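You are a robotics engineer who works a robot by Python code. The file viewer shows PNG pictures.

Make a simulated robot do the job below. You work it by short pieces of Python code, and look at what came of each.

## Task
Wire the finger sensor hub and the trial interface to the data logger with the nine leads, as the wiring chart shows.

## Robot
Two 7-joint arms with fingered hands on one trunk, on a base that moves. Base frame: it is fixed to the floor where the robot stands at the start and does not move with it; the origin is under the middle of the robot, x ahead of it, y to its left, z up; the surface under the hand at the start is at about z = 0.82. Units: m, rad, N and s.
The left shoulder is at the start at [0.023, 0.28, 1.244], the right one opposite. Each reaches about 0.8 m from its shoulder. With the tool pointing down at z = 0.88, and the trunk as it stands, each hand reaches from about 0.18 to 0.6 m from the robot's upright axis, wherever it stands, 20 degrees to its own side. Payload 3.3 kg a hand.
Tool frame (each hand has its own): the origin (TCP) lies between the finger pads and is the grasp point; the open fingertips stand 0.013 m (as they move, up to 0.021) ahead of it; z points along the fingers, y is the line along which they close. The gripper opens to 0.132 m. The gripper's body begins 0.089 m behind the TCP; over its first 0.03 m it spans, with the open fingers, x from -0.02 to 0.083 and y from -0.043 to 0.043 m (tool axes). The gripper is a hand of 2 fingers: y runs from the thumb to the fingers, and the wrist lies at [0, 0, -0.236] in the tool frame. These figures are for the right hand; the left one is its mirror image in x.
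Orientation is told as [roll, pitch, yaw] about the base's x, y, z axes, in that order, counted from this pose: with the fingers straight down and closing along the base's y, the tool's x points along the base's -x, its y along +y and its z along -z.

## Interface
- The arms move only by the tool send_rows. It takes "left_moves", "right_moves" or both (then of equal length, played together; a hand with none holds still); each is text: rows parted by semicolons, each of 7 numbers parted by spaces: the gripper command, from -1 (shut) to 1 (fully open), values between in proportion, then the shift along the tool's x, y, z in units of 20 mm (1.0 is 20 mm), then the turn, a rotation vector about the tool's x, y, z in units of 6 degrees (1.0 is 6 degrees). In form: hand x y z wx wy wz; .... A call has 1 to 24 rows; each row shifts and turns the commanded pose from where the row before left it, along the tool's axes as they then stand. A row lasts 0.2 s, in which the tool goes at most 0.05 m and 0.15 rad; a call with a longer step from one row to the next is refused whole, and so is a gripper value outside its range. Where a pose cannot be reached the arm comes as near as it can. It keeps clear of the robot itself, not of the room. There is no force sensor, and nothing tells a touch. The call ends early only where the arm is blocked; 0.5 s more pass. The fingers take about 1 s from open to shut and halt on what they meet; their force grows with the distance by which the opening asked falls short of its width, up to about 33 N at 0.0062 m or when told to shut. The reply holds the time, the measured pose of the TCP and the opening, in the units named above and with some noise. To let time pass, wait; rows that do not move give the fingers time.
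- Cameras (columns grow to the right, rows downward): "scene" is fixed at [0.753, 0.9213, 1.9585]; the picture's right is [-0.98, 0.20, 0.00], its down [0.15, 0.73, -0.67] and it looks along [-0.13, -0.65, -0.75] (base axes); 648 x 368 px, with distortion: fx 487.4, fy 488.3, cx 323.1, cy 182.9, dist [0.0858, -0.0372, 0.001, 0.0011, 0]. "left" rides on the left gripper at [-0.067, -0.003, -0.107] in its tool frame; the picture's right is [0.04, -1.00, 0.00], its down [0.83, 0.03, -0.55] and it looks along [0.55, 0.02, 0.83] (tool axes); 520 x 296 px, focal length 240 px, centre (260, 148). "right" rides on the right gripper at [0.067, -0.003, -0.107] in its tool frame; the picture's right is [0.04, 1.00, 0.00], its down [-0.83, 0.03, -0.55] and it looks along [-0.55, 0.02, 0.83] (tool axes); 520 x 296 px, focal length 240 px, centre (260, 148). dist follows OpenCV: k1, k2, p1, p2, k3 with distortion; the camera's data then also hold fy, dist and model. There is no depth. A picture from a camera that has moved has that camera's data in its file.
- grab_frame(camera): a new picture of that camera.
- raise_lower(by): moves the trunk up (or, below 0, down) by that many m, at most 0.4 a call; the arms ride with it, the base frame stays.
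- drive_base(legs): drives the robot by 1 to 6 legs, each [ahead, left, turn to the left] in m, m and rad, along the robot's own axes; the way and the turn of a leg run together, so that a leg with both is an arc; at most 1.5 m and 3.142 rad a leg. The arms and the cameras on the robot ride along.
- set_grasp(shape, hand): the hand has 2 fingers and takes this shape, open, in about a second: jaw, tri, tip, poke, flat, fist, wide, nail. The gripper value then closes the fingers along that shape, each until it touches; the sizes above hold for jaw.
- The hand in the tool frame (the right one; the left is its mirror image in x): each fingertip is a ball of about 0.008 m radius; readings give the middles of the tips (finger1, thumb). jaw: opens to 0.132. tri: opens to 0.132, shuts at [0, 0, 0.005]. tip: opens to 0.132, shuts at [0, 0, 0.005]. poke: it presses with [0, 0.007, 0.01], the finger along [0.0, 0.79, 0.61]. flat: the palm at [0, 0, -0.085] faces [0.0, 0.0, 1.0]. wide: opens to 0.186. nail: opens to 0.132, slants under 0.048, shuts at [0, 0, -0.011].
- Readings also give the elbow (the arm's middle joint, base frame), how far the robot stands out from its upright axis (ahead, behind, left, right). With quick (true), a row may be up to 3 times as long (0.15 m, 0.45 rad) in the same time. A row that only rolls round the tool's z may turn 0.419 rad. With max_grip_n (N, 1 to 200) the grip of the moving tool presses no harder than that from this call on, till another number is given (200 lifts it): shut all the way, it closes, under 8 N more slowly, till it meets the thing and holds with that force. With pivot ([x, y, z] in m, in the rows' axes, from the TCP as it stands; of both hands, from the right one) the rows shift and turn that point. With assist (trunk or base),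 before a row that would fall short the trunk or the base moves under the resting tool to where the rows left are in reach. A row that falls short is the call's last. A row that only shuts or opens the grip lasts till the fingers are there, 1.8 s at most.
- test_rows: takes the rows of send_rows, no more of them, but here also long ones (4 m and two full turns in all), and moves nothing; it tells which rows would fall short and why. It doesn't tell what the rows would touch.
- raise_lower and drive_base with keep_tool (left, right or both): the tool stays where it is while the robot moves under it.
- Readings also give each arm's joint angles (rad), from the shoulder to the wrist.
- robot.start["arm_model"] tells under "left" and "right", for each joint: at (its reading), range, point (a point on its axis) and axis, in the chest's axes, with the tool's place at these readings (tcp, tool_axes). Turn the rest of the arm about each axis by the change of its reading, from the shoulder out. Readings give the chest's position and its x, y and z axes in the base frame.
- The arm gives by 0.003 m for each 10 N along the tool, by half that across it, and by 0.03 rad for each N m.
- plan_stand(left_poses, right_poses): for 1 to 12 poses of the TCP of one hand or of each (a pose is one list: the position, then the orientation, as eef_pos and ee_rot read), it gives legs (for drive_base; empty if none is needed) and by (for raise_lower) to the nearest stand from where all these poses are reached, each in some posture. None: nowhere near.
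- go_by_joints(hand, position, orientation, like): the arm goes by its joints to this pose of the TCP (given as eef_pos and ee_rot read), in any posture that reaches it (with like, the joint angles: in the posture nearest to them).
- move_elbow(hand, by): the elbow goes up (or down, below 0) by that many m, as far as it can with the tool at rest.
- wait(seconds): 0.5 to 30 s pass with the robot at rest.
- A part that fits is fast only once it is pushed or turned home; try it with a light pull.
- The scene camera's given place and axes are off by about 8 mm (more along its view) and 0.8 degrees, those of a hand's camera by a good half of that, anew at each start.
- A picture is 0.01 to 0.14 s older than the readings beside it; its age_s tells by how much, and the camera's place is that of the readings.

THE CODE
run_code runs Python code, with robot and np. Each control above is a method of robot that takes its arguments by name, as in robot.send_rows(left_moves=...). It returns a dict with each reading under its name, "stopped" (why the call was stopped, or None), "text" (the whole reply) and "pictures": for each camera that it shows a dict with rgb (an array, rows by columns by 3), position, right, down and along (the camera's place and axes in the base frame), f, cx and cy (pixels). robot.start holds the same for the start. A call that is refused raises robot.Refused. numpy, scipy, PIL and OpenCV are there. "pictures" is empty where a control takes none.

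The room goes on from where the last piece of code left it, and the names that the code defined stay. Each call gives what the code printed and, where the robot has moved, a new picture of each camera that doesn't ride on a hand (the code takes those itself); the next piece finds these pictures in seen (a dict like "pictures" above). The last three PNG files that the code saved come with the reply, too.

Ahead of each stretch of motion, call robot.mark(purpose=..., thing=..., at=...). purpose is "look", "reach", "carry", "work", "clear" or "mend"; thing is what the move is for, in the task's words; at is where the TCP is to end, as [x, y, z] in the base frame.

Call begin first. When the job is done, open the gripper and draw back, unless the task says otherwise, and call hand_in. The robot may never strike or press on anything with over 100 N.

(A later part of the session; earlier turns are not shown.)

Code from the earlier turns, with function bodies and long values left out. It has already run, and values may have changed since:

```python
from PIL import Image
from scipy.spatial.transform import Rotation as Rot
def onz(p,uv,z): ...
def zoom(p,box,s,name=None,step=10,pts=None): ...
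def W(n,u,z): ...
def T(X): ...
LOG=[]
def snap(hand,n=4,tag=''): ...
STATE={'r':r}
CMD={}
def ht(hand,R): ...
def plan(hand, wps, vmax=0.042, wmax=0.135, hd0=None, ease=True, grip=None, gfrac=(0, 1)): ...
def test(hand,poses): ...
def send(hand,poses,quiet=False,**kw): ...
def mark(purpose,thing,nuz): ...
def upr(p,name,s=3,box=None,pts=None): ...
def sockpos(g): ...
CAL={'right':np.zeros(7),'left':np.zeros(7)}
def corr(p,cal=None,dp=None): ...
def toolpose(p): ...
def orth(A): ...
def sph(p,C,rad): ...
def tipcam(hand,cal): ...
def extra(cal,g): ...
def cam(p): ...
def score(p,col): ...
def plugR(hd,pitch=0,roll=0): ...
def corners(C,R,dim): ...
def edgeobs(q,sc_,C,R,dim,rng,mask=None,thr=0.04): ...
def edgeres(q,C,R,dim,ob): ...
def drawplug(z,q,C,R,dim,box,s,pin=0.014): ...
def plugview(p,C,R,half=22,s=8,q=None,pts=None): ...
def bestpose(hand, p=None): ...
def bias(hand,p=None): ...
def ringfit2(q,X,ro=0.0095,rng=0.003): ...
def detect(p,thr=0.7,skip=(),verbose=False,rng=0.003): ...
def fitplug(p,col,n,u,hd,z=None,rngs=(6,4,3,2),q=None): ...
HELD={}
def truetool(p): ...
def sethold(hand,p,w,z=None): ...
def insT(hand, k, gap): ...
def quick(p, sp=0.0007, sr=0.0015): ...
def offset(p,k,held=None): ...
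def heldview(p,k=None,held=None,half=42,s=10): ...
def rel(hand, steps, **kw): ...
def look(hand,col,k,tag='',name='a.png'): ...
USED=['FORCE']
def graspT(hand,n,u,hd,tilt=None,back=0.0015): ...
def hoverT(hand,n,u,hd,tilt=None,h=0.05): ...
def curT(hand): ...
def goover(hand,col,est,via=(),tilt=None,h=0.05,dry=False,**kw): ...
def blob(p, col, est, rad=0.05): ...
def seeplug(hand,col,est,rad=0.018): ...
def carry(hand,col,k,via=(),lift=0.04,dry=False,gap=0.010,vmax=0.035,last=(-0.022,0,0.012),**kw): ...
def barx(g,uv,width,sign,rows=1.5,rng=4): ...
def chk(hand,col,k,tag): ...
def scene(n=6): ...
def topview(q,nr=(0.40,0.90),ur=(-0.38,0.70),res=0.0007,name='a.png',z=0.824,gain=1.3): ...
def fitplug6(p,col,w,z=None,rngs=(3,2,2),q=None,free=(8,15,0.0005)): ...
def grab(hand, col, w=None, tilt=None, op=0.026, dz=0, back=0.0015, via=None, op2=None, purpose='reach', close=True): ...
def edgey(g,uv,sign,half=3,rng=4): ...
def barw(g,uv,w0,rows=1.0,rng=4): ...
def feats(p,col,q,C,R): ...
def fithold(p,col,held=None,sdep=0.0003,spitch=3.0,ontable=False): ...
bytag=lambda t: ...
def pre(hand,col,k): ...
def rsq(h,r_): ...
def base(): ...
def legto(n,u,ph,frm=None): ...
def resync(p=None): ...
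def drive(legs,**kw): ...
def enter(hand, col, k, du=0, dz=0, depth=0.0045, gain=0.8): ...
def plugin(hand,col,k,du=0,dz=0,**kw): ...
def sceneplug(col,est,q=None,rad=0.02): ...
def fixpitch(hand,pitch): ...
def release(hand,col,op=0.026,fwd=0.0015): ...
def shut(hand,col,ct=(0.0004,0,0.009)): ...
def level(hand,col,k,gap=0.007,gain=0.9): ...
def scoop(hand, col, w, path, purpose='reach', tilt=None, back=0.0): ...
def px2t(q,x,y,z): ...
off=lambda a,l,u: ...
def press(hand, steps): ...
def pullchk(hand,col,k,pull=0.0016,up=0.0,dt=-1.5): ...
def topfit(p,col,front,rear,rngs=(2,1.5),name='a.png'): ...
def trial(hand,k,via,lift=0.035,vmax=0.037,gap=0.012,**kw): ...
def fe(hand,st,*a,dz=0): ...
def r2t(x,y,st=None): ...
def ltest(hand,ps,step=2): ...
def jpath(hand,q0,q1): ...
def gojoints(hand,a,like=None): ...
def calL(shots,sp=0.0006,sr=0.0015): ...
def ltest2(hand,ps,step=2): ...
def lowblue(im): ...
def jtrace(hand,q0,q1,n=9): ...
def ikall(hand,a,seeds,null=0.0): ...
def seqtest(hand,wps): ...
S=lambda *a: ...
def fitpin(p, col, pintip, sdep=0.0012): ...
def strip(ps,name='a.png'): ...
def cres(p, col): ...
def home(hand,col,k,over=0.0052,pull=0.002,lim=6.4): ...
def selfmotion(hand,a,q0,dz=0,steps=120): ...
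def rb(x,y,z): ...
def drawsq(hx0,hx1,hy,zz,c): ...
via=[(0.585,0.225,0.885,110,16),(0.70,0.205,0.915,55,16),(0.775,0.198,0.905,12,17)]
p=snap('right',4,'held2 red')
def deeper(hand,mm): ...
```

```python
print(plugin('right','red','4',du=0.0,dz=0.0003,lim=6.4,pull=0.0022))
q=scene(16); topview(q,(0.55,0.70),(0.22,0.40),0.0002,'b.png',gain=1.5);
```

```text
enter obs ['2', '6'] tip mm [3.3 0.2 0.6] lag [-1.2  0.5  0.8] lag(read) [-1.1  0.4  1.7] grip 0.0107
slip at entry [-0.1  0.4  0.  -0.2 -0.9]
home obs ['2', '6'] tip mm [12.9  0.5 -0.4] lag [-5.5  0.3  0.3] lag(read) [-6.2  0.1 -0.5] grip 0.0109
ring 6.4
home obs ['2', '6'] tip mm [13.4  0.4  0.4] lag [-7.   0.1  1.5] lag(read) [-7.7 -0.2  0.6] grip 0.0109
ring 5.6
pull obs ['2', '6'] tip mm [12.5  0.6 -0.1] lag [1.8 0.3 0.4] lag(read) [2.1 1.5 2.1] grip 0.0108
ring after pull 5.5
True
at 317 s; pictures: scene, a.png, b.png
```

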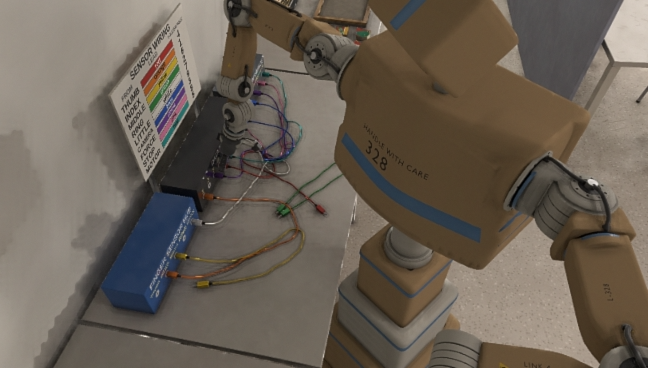

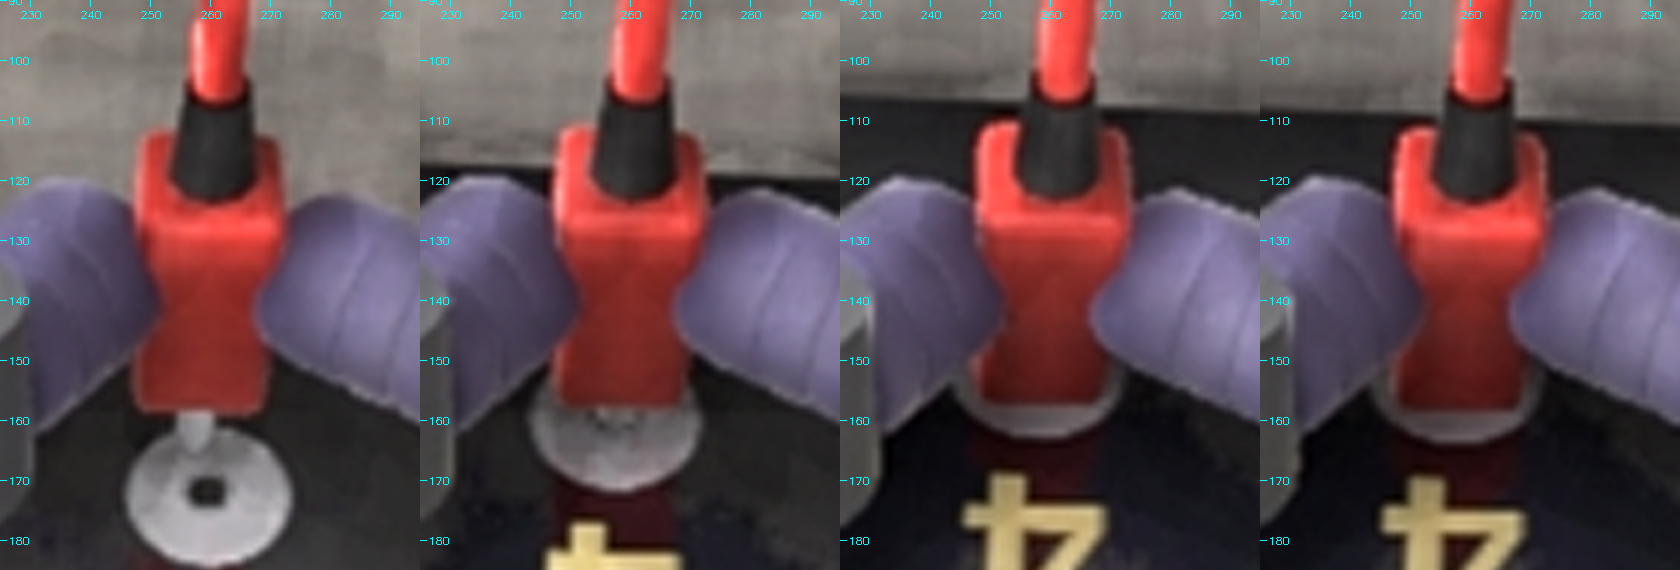

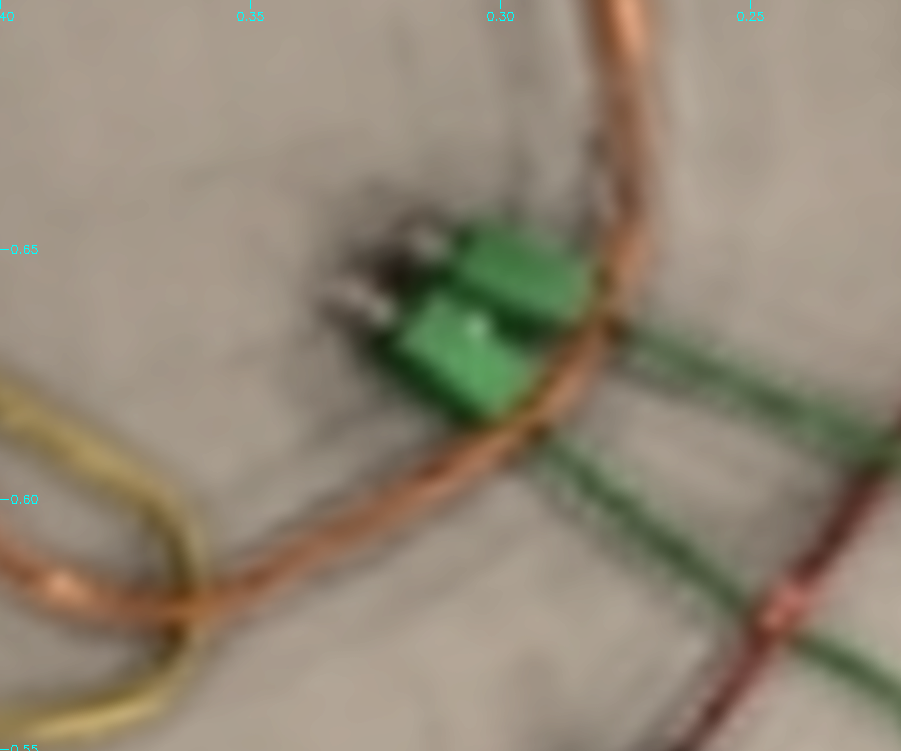

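```python
e2=np.array([0.627,0.311,52.]); c=curT('right'); up=c+[-0.008,0,0.028,0,0]
via=[up,(0.735,0.245,0.915,25,15)]
ps=plan('right',via+[hoverT('right',*e2,None,0.04),graspT('right',*e2)]); t=test('right',ps); print(t[:200]); assert t.startswith('every')
up=release('right','red',op=0.024)
w2=goover('right','green',e2,via=via,h=0.04)
p=STATE['over'][0]; upr(p,'b.png',7,(190,40,320,150))
```

```text
every row is in reach
right fingertips at the last pose, as now bent (base frame): [[0.691, 0.06, 0.831], [0.703, 0.04, 0.832]]
right t 321.2 pos [0.6175 0.3032 0.8764] hd,tilt [52.2 18.1] meas-cmd mm [-1.   2.3  1. ] deg [0.2 0.  0.2] grip 0.0281 q [ 0.21  1.26 -1.98  2.42  1.02 -0.96 -0.73] stopped None
plug [ 0.6255  0.3095 51.096 ] n 53 rms 0.11 moved [-1.5 -1.5 -0.9] obs ['2', 'RING']
at 321 s; pictures: scene, a.png, b.png
```

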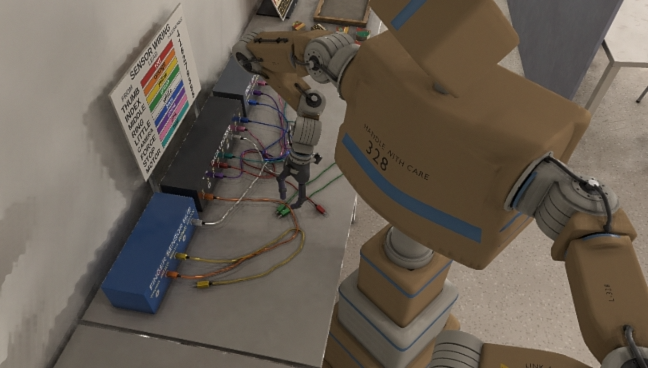

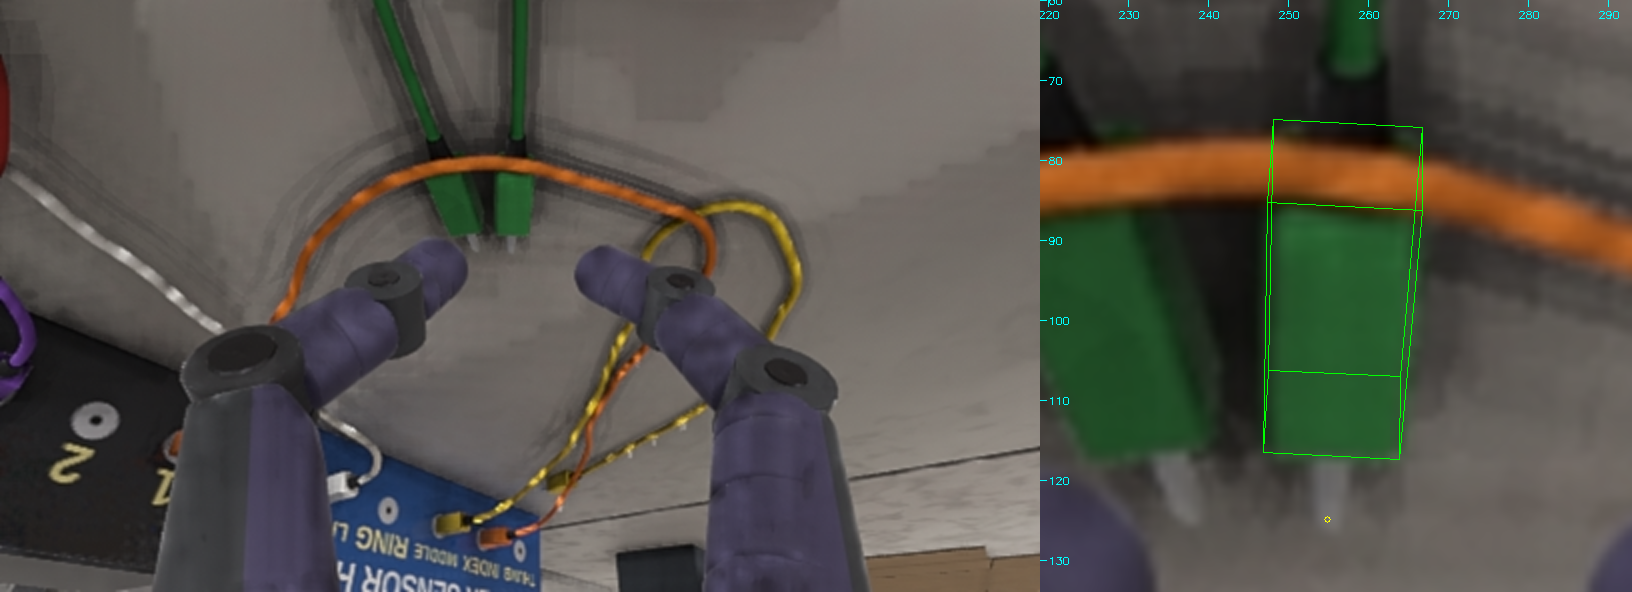

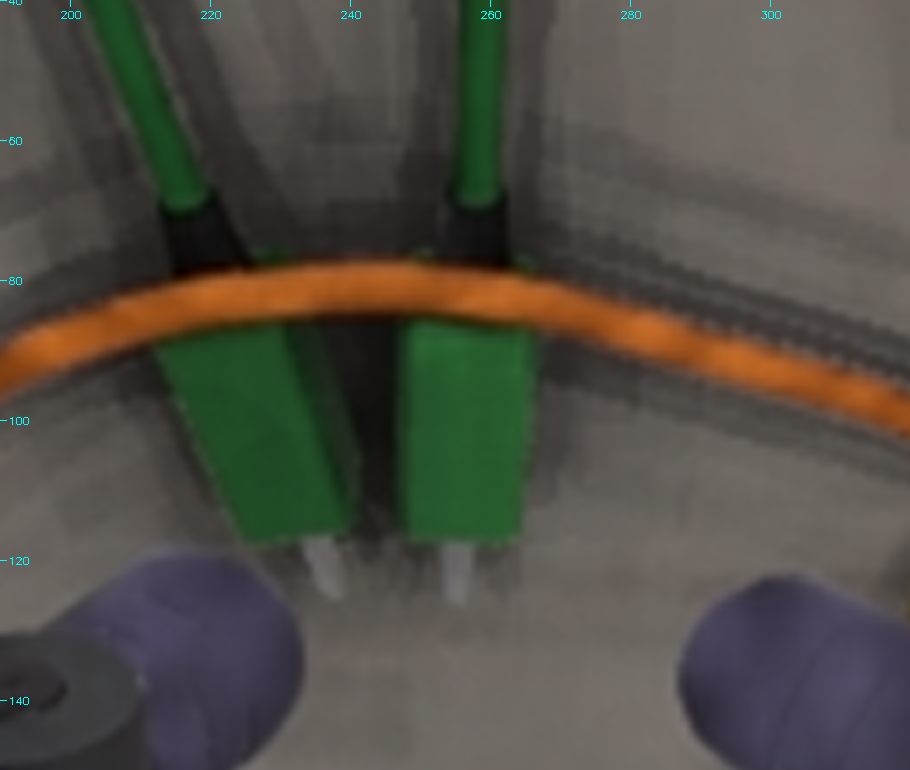

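```python
wm,w1=topfit(p,'green',(232,116.8),(220.5,84),name='c.png'); print(w1)
scoop('right','green',w2,[(-0.003,0.0093,0.020,0.024),(-0.003,0.0093,0.0125,0.024),(-0.003,0.0090,0.0086,0.024),(-0.003,0.003,0.0076,0.024),(-0.003,-0.003,0.0072,0.024),(-0.003,-0.0035,0.0068,0.024),(-0.002,0.0005,0.0038,0.020),(-0.001,0.0012,0,0.016)])
```

```text
manual [0.6414 0.2972] 63.6 len 0.0289 fit [ 0.6416  0.2976 65.1587] 51 0.13
[ 0.6416  0.2976 65.1587]
down: high by mm 2.7 [[-0.0001, 0.008, 0.0007], [0.0003, -0.0143, 0.002]]
at 323 s; pictures: scene, c.png, a.png
```

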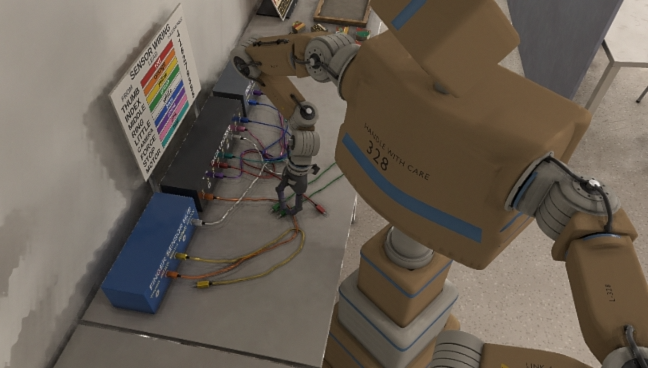

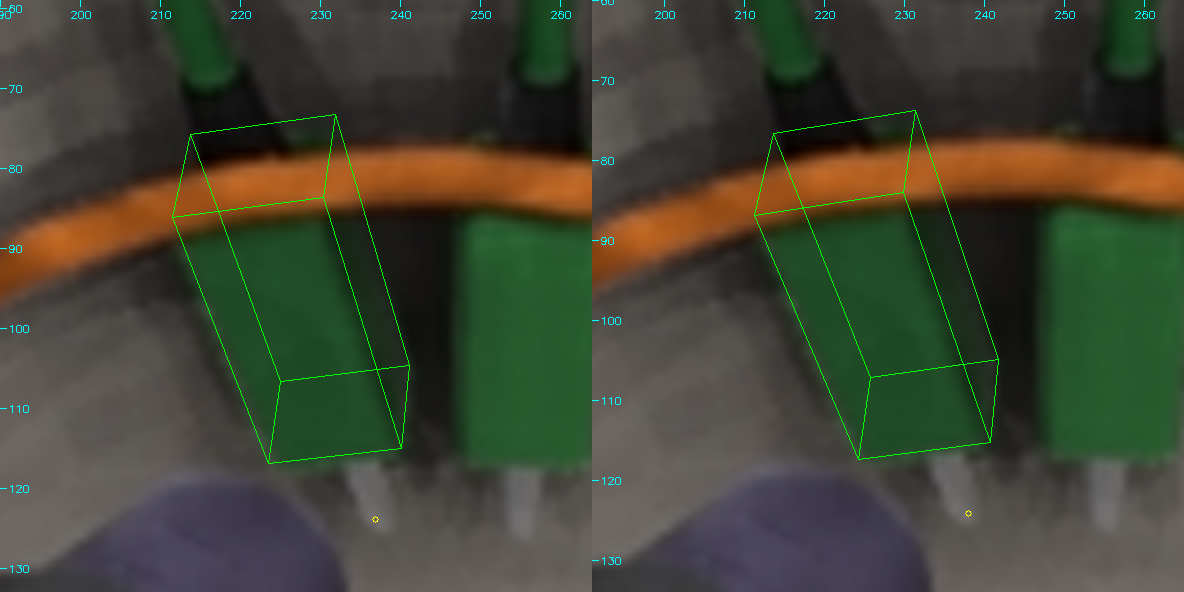

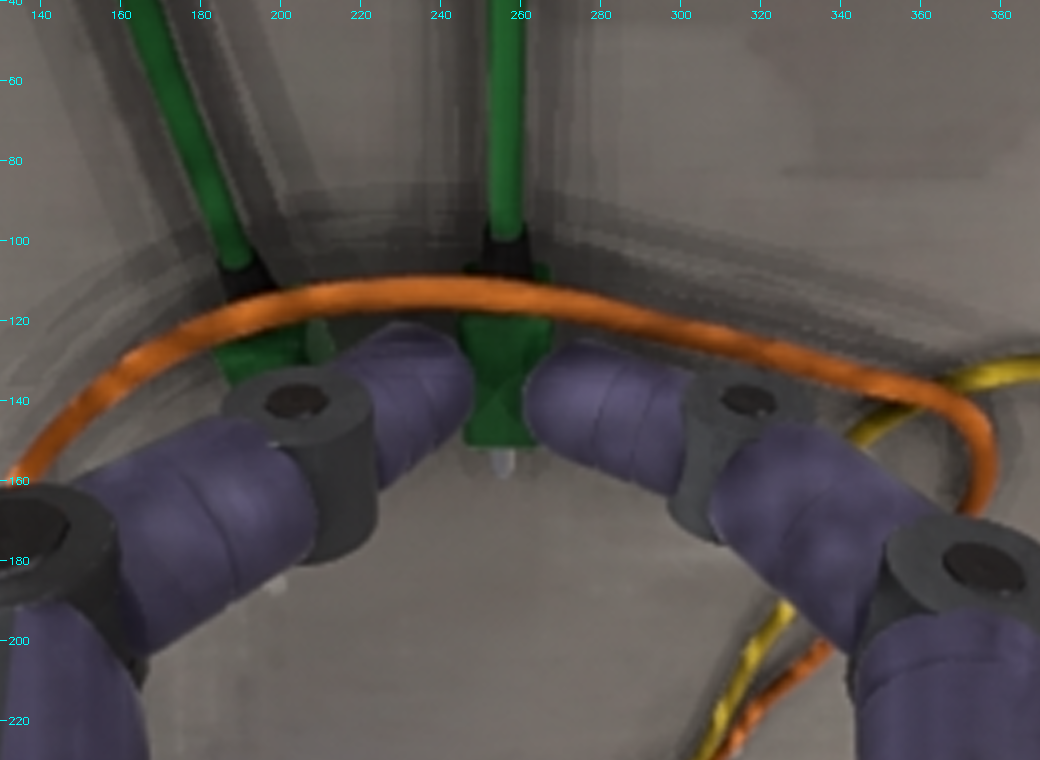

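```python
p=bytag('down'); detect(p,skip=USED); quick(p); print(list(p['obs'])); upr(p,'a.png',2)
q=cam(p); Xt,Rt=truetool(p); print(T(Xt),ht('right',Rt),'cmd',curT('right'),'grasp',graspT('right',*w2,None,0))
def inplug(w,X):
    d=T(X)[:2]-w[:2]; c_,s_=np.cos(np.radians(w[2])),np.sin(np.radians(w[2])); return (np.array([d[0]*c_+d[1]*s_,-d[0]*s_+d[1]*c_])*1e3).round(1)
for nm,px,z_ in [('g2 front',(255,151.3),0.8335),('g2 pin',(255.5,157),0.8278),('g2 boot',(256.5,99),0.8278),('g1 boot',(189,106),0.8278),('g1 rear top L',(206,124),0.8335),('g1 rear top R',(184,127),0.8335),('orange',(300,121),0.832)]:
    print(nm,inplug(w2,onz(q,np.array([px],float),z_)[0]))
for t in STATE['r']['right_fingertips']: X=Xt+Rt@np.array(t); print('ball',inplug(w2,X),round((X[2]-0.822)*1e3,1))
```

```text
['2', 'RING']
[0.6228 0.3084 0.8381] (np.float64(50.95042626622762), np.float64(18.094753404879665)) cmd [ 0.6243  0.3065  0.8343 51.027  18.    ] grasp [ 0.6241  0.3084  0.8354 51.096  18.    ]
g2 front [13.  -1.3]
g2 pin [26.4 -0.8]
g2 boot [-22.1  -1.3]
g1 boot [-15.9 -36. ]
g1 rear top L [ -8.9 -27.3]
g1 rear top R [ -6.1 -39.4]
orange [-12.1  21.7]
ball [-2.2  9.4] 15.4
ball [ -2.2 -12.9] 14.1
at 323 s; pictures: a.png
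```

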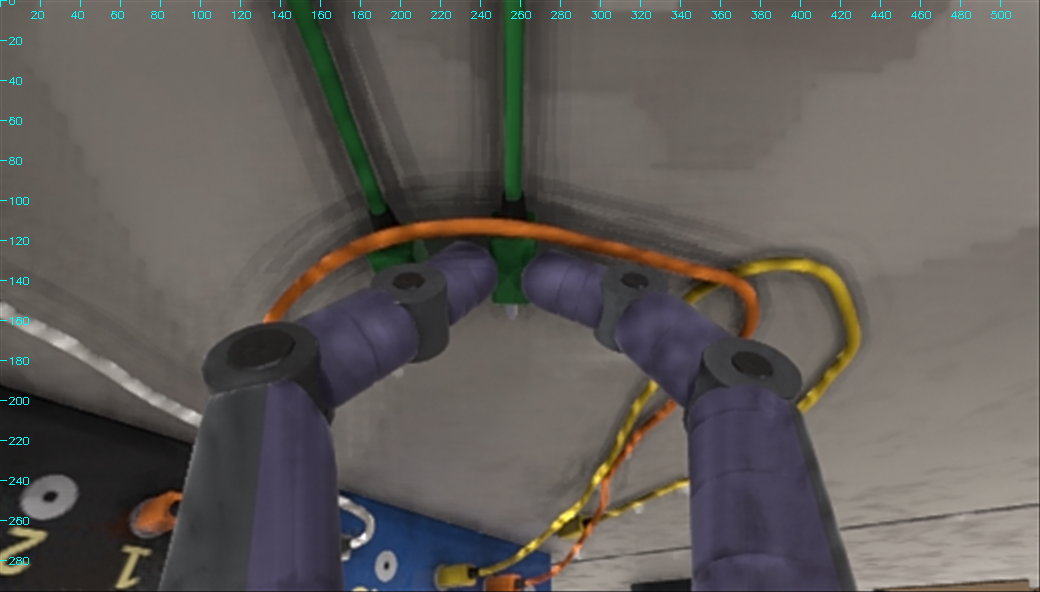

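```python
w_,b=STATE['g']; g=graspT('right',*w2,None,0); g[:3]-=b; g[3]=curT('right')[3]
cs,sn=np.cos(np.radians(g[3])),np.sin(np.radians(g[3])); off=lambda a,l,u:g+[a*cs-l*sn,a*sn+l*cs,u,0,0]; R=CMD['right'][1]
ps=[(W(*off(a,l,u)[:3]),R,o) for a,l,u,o in [(-0.001,0.001,0.0095,0.016),(-0.001,0.0005,0.0085,0.030),(-0.001,-0.003,0.007,0.030),(-0.001,-0.003,0.0065,0.030),(0,0.0015,0.0035,0.030),(0.0005,0.0052,0.0002,0.030)]]
mark('mend','green lead',g); r=send('right',ps,quiet=True)
p=snap('right',5,'down'); detect(p,skip=USED); quick(p); Xt,Rt=truetool(p); upr(p,'a.png',4,(130,40,390,230)); print(T(Xt),r['right_fingertips'])
for t in STATE['r']['right_fingertips']: X=Xt+Rt@np.array(t); print('ball',inplug(w2,X),round((X[2]-0.822)*1e3,1))
```

```text
[0.6216 0.3134 0.8348] [[-0.0007, 0.0217, 0.0053], [0.0001, -0.0224, 0.0049]]
ball [ 2.9 27.3] 8.0
ball [  2.  -16.8] 8.1
at 325 s; pictures: scene, a.png
```

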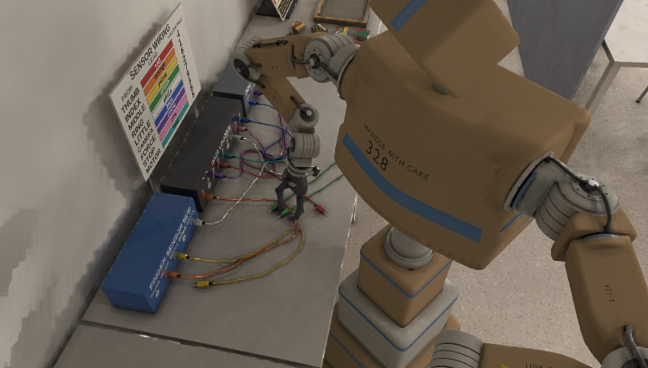

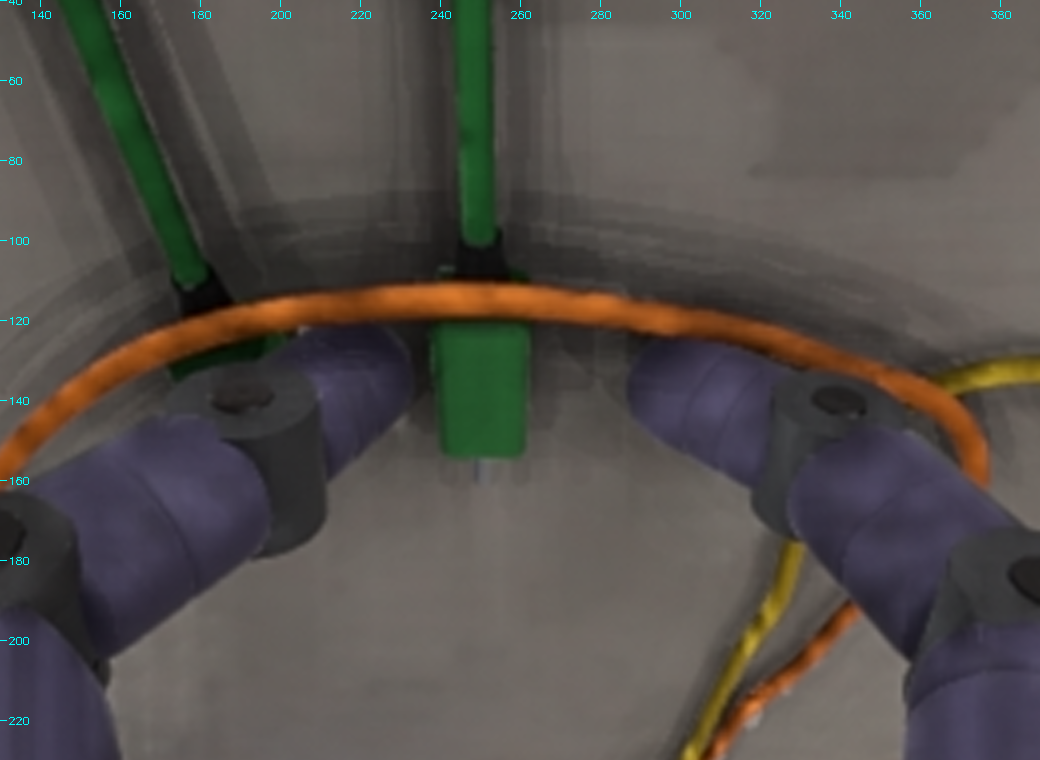

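```python
send('right',[(W(*off(-0.001,0.002,0.0004)[:3]),R,0.016)],quiet=True)
STATE['g']=(w2,b); shut('right','green')
via=[(0.645,0.335,0.85,48,18),(0.71,0.40,0.895,30,18),(0.775,0.46,0.895,8,18)]
carry('right','green','RING',via=via,lift=0,gap=0.012,dry=True)
```

```text
held Ct [-2.3 -0.4  7.1] yaw 2.2 pitch -3.0 tool z 0.8338 obs ['2'] grip 0.0159 [[0.0, 0.0114, 0.0027], [0.0001, -0.0131, 0.0033]] {'boot': [262.5, 0.1, 15.2], 'back': [259.3, 4.2, 23.7], 'front': [259.4, 9.5, 20.8], 'yf': [158.8, 10.0], 'yb': [126.2, 9.5]} [-0.07  0.   -0.   -0.   -0.  ]
11 every row is in reach
right fingertips at the last pose, as now bent (base frame): [[0.948, 0.136, 0.862], [0.938, 0.114, 0.862]]
at 326 s; pictures: scene, a.png
```

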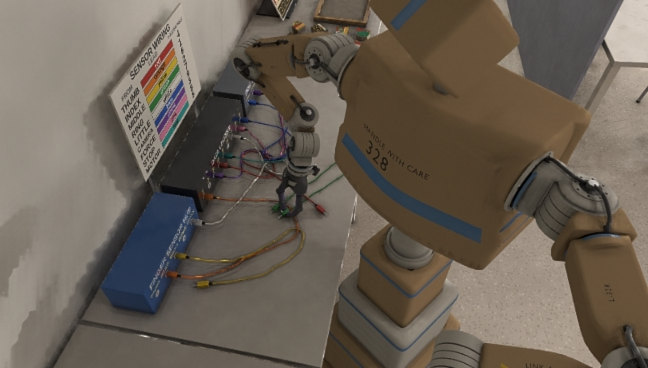

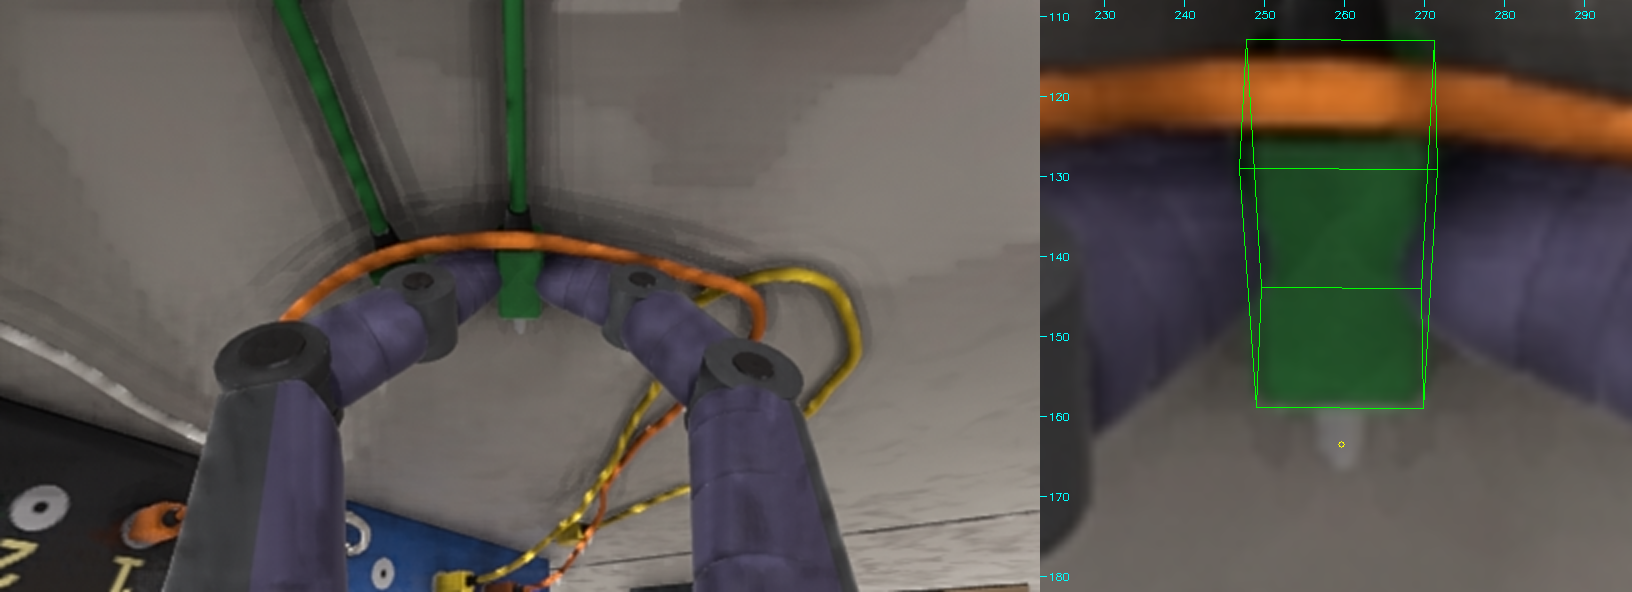

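```python
deeper('right',0.6); C_,R_=HELD['right']; HELD['right']=(C_,R_@Rot.from_euler('ZY',[-1.0,-4.0],degrees=True).as_matrix()); print(insT('right','RING',0.012))
via=[(0.642,0.333,0.841,50,18),(0.71,0.40,0.89,30,18),(0.775,0.46,0.893,8,18)]
carry('right','green','RING',via=via,lift=0,gap=0.013,vmax=0.03)
topview(scene(4),name='b.png');
```

```text
[ 0.8216  0.4753  0.8665 -1.0094 17.0583]
right t 329.4 pos [0.8208 0.474  0.8663] hd,tilt [-0.9 17.1] meas-cmd mm [-1.6  0.7  0.9] deg [ 0.3 -0.   0.1] grip 0.0149 q [ 1.12  0.87 -1.66  1.62 -1.16 -0.61  1.68] stopped None
obs ['THUMB', 'RING'] res 0.03 slip [ 0.2  0.9 -0.   0.3  3.6] tip mm [-12.9  -1.    1.2] ang [0.4 3.7] bias [-1.   0.5  1.2] dp [-0.2  0.  -1.3  0.   0.2 -0.3]
{'boot': [260.3, 12.8, 13.7], 'back': [259.9, 11.1, 24.2], 'front': [259.6, 7.5, 21.2], 'yf': [159.1, 7.0], 'yb': [121.1, 20.2]} [-0.17  0.18 -0.01 -0.04  0.04] [[0.0, 0.0114, 0.0027], [0.0002, -0.0123, 0.0031]]
at 330 s; pictures: scene, a.png, b.png
```

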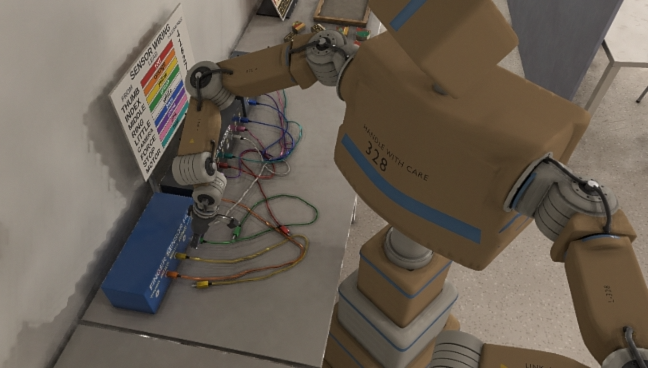

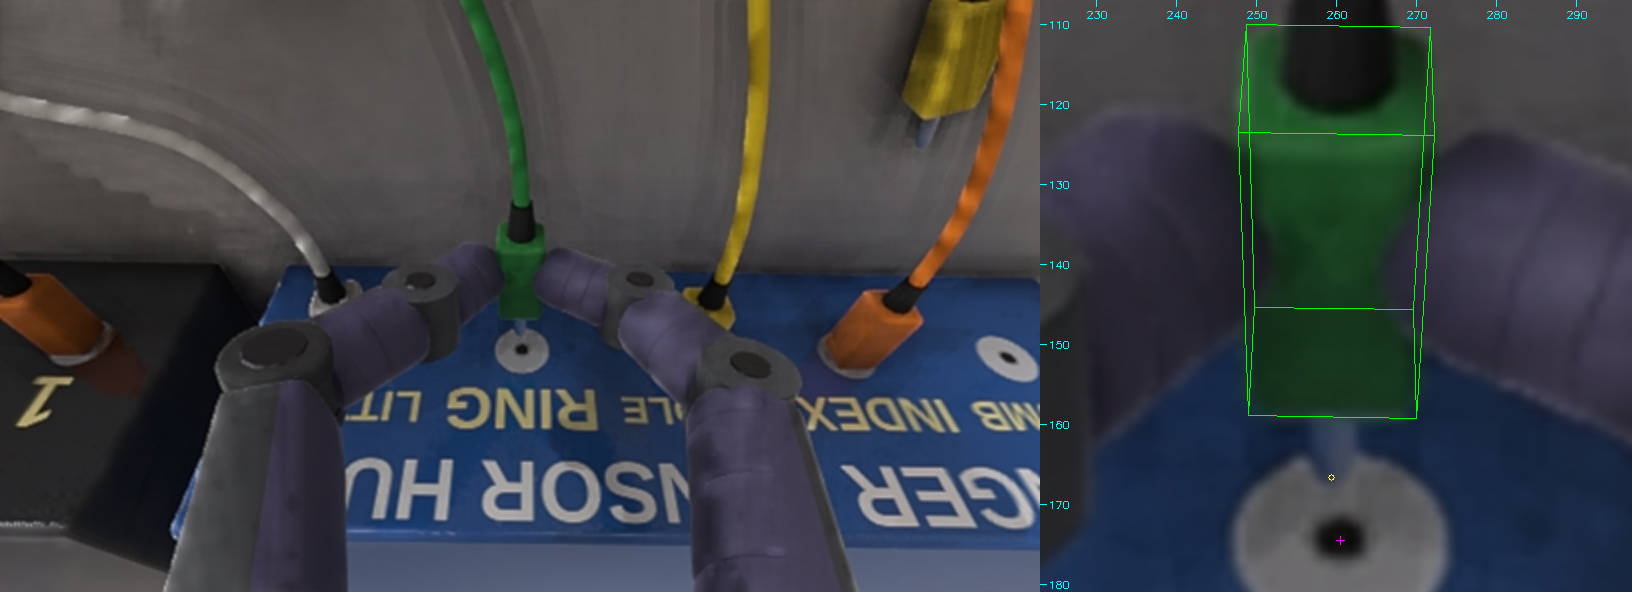

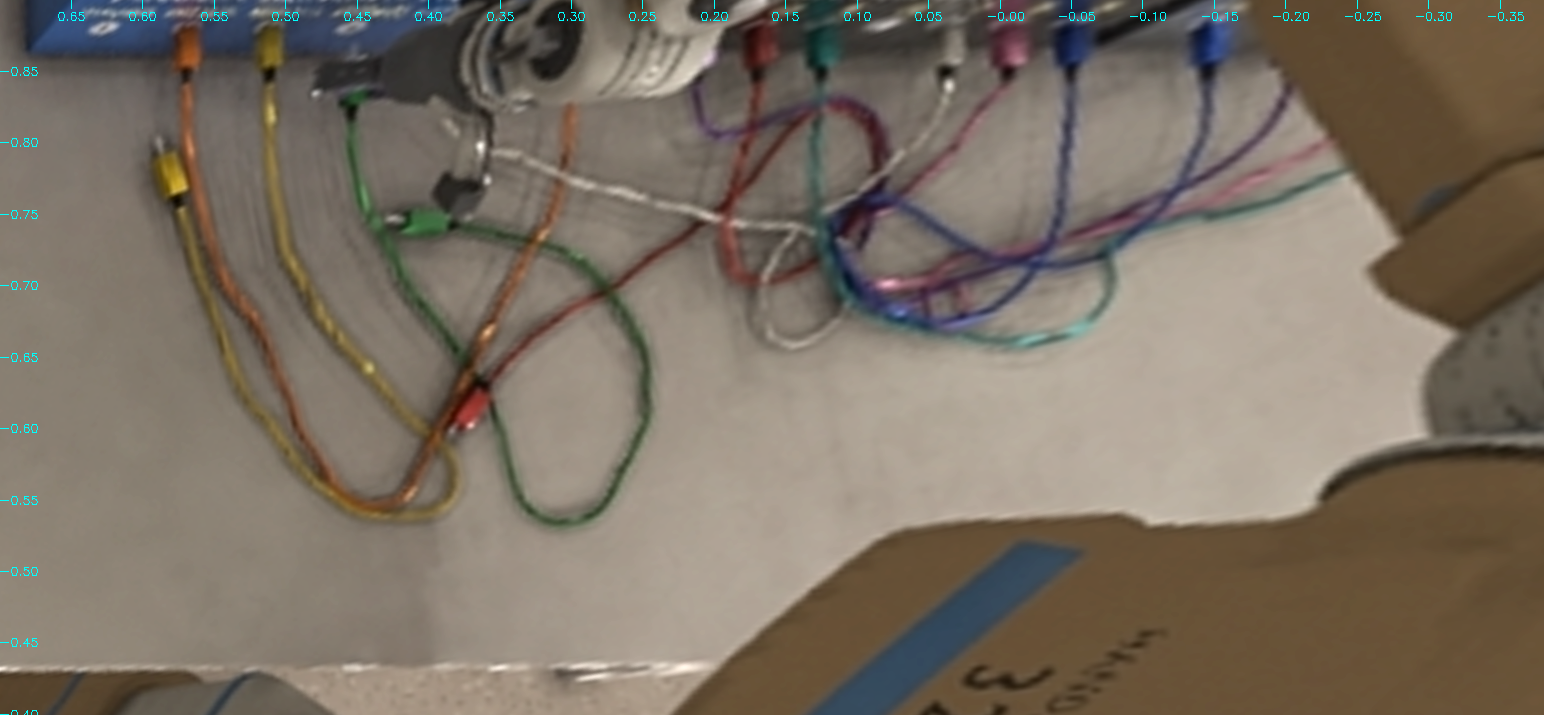

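```python
print(plugin('right','green','RING',du=0.0,dz=0.0,lim=6.4,pull=0.0022))
q=scene(16); topview(q,(0.50,0.86),(0.17,0.65),0.0004,'b.png',gain=1.5);
```

```text
enter obs [] tip mm [ 2.9  1.3 -1.6] lag [-1.5  1.5 -0.9] lag(read) [-1.8  0.9 -0.8] grip 0.0148
slip at entry [-0.2  0.  -0.  -1.5  2.6]
home obs [] tip mm [12.2  1.3 -1.2] lag [-6.1  1.2 -0. ] lag(read) [-6.2  2.  -0.4] grip 0.0149
ring 7.4
home obs [] tip mm [12.1  2.1 -0.6] lag [-9.2  1.9  0.9] lag(read) [-8.8  1.9  0.4] grip 0.0147
ring 7.5
NOT FLUSH
False
at 333 s; pictures: scene, a.png, b.png
```

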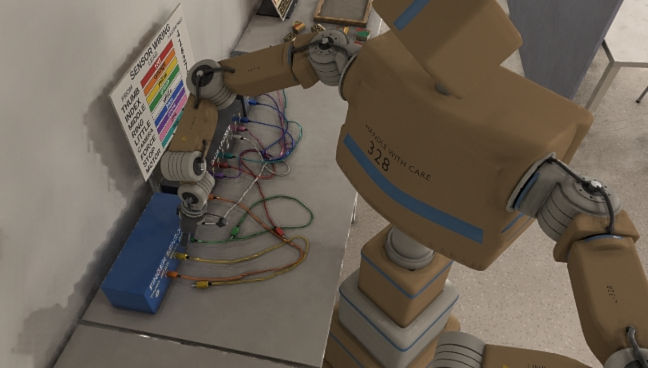

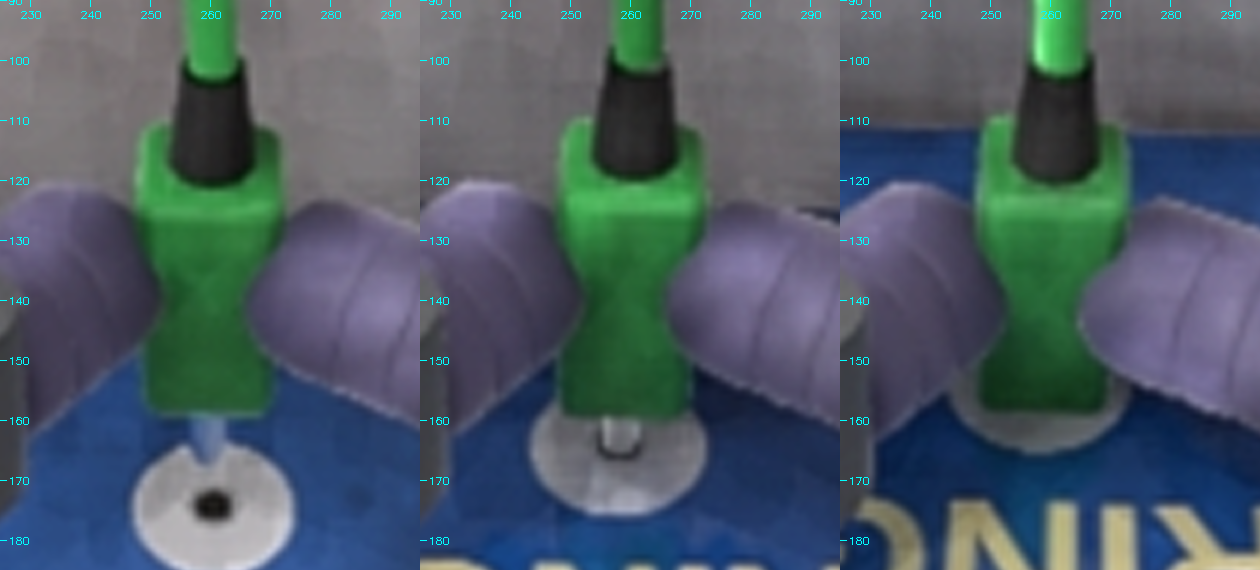

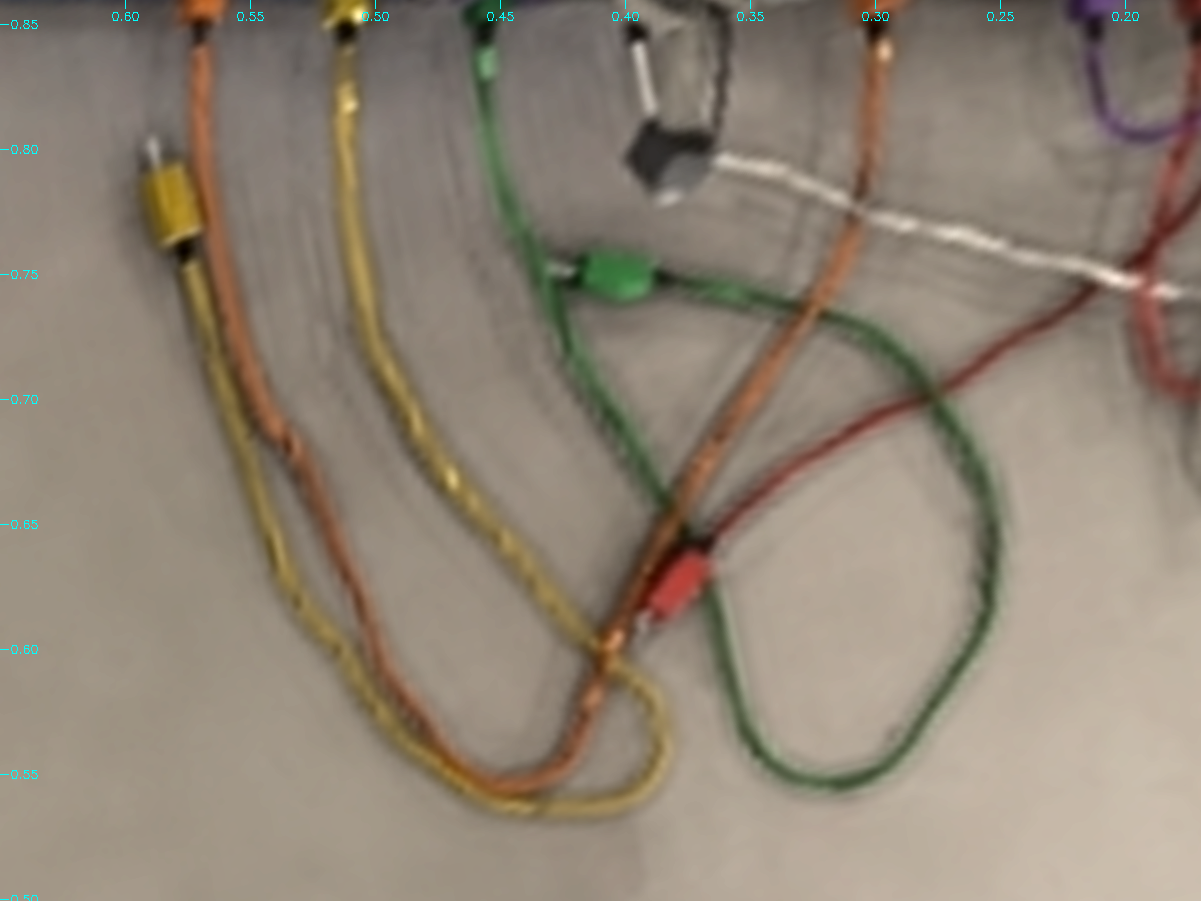

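```python
press('right',[(-0.001,0.0012,0.0004,0),(-0.0005,0.0019,0.0006,-0.6)])
p1,o1,lag1=chk('right','green','RING','home'); print(cres(p1,'green'))
hs=[p for p in LOG if p['tag']=='home RING']
Image.fromarray(np.hstack([zoom(np.clip(p['rgb']*2.2,0,255).astype(np.uint8),(240,100,283,180),8,None,5) for p in hs+[LOG[51]]])).save('b.png')
detect(p1,skip=USED+['RING'],thr=0.4,verbose=True)
```

```text
home obs [] tip mm [13.4  0.8 -0.8] lag [-7.5 -1.1  0.3] lag(read) [-8.3  0.4 -0.3] grip 0.0148
7.6
at 334 s; pictures: scene, b.png
```

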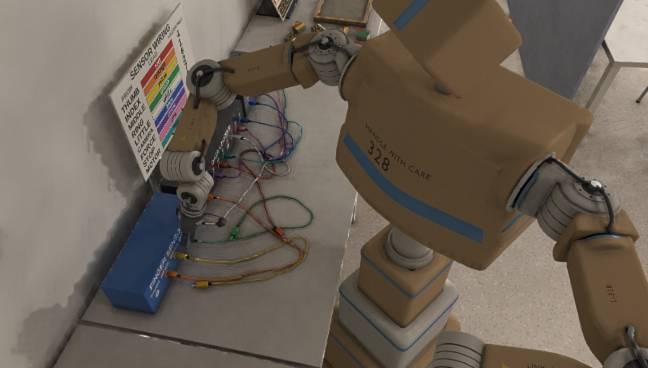

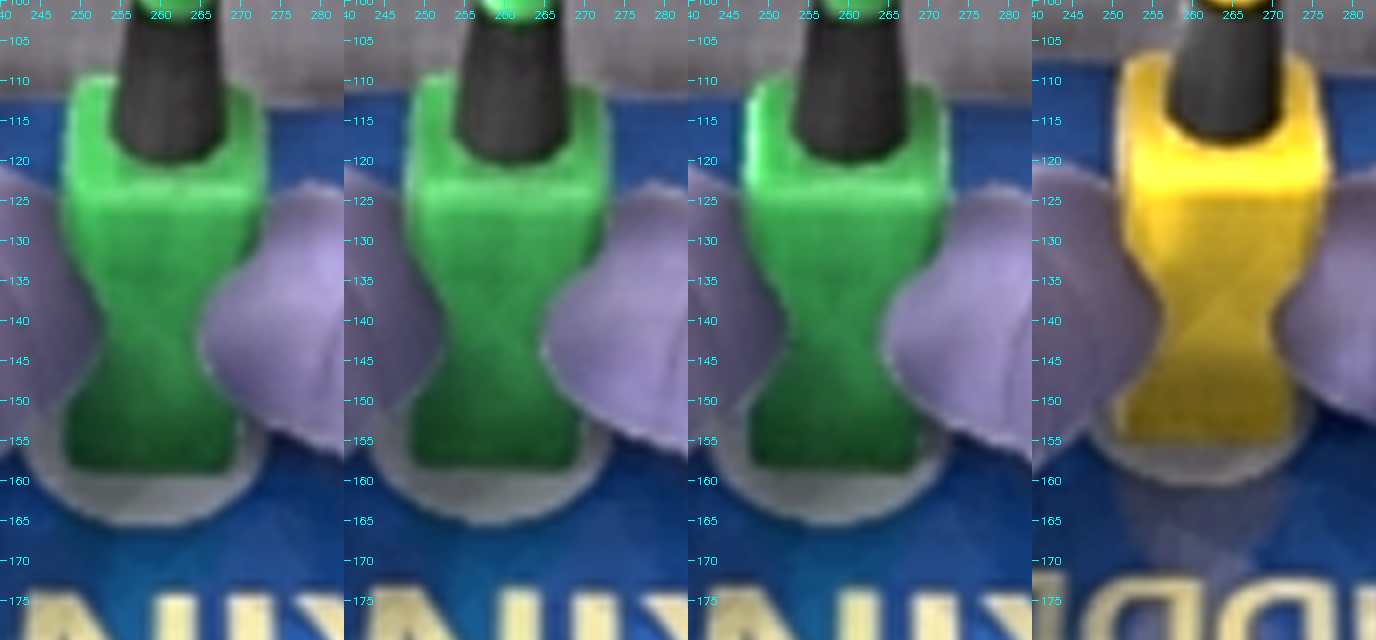

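```python
for p in [STATE['pre'][0],STATE['enter'][0]]+hs:
    h,v_=fithold(p,'green',spitch=6); o,a=offset(p,'RING',h); print(p['tag'],'tool',np.round(ht('right',truetool(p)[1]),1),'plug yaw,pitch',a.round(1),'tip',(o*1e3).round(1),STATE['feat']['yf'],STATE['feat']['yb'],STATE['feat']['boot'],STATE['feat']['front'])
print(curT('right'))
upr(hs[-1],'a.png',2)
```

```text
pre RING tool [-0.9 17.2] plug yaw,pitch [0.3 3.8] tip [-12.9  -1.    1.3] [159.1, 7.0] [121.2, 20.2] [260.3, 12.7, 13.7] [259.5, 7.5, 21.2]
enter RING tool [-1.4 13.8] plug yaw,pitch [-1.6  3. ] tip [ 2.9  0.5 -0.4] [159.5, 5.4] [120.1, 20.6] [260.8, 14.5, 13.7] [258.8, 6.0, 21.5]
home RING tool [-0.9 15.2] plug yaw,pitch [-1.4  2.4] tip [12.1  0.4 -1. ] [158.9, 3.2] [120.7, 14.6] [261.0, 14.3, 14.0] [258.7, 4.6, 21.0]
home RING tool [-0.9 16. ] plug yaw,pitch [-1.3  2.2] tip [11.9  1.1 -0.9] [158.5, 4.1] [120.8, 14.5] [261.0, 13.6, 14.2] [258.7, 4.5, 21.2]
home RING tool [-1.2 15.3] plug yaw,pitch [-1.1  2.2] tip [13.1 -0.2 -0.8] [158.6, 3.4] [120.5, 18.8] [260.2, 13.8, 13.7] [258.4, 4.3, 20.8]
[ 0.8563  0.4765  0.8642 -1.2484 16.0723]
at 334 s; pictures: a.png
```

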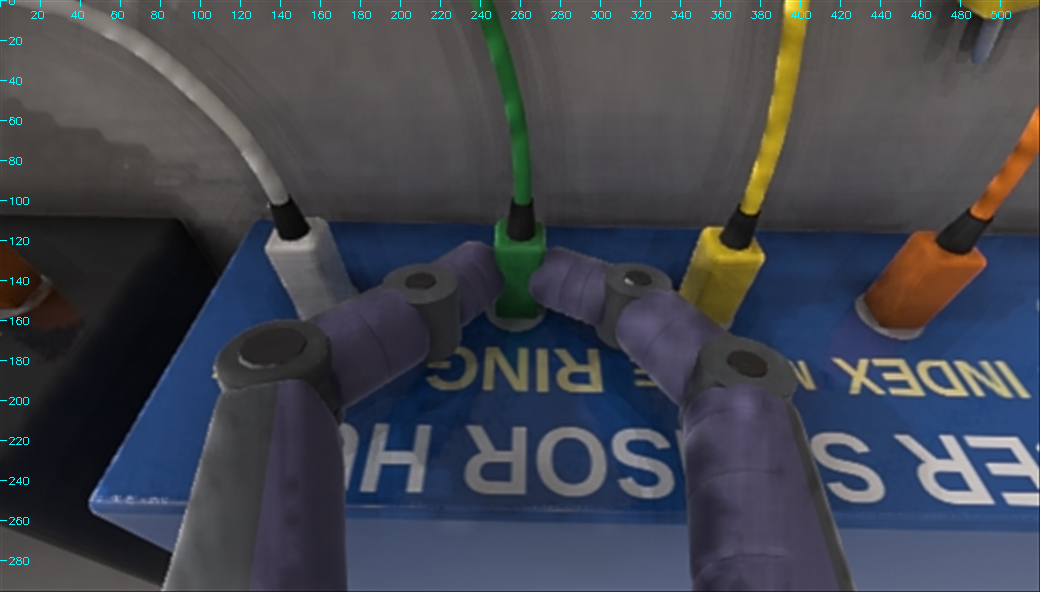

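```python
press('right',[(-0.0015,0,0.0006,-1.2),(0.0003,0,0.001,-2.2)])
p1,o1,lag1=chk('right','green','RING','home'); print(cres(p1,'green'))
h,v_=fithold(p1,'green',spitch=6); print(offset(p1,'RING',h))
hs=[p for p in LOG if p['tag']=='home RING']
Image.fromarray(np.vstack([zoom(np.clip(p['rgb']*2.0,0,255).astype(np.uint8),(125,95,395,175),5,None,10) for p in hs[-2:]])).save('b.png')
```

```text
home obs [] tip mm [13.   1.4 -1.7] lag [-8.1 -0.6 -1.4] lag(read) [-8.4 -0.7 -0.1] grip 0.0147
7.0
(array([ 0.0127, -0.0007, -0.0016]), array([-2.4414,  0.9107]))
at 334 s; pictures: scene, b.png
```

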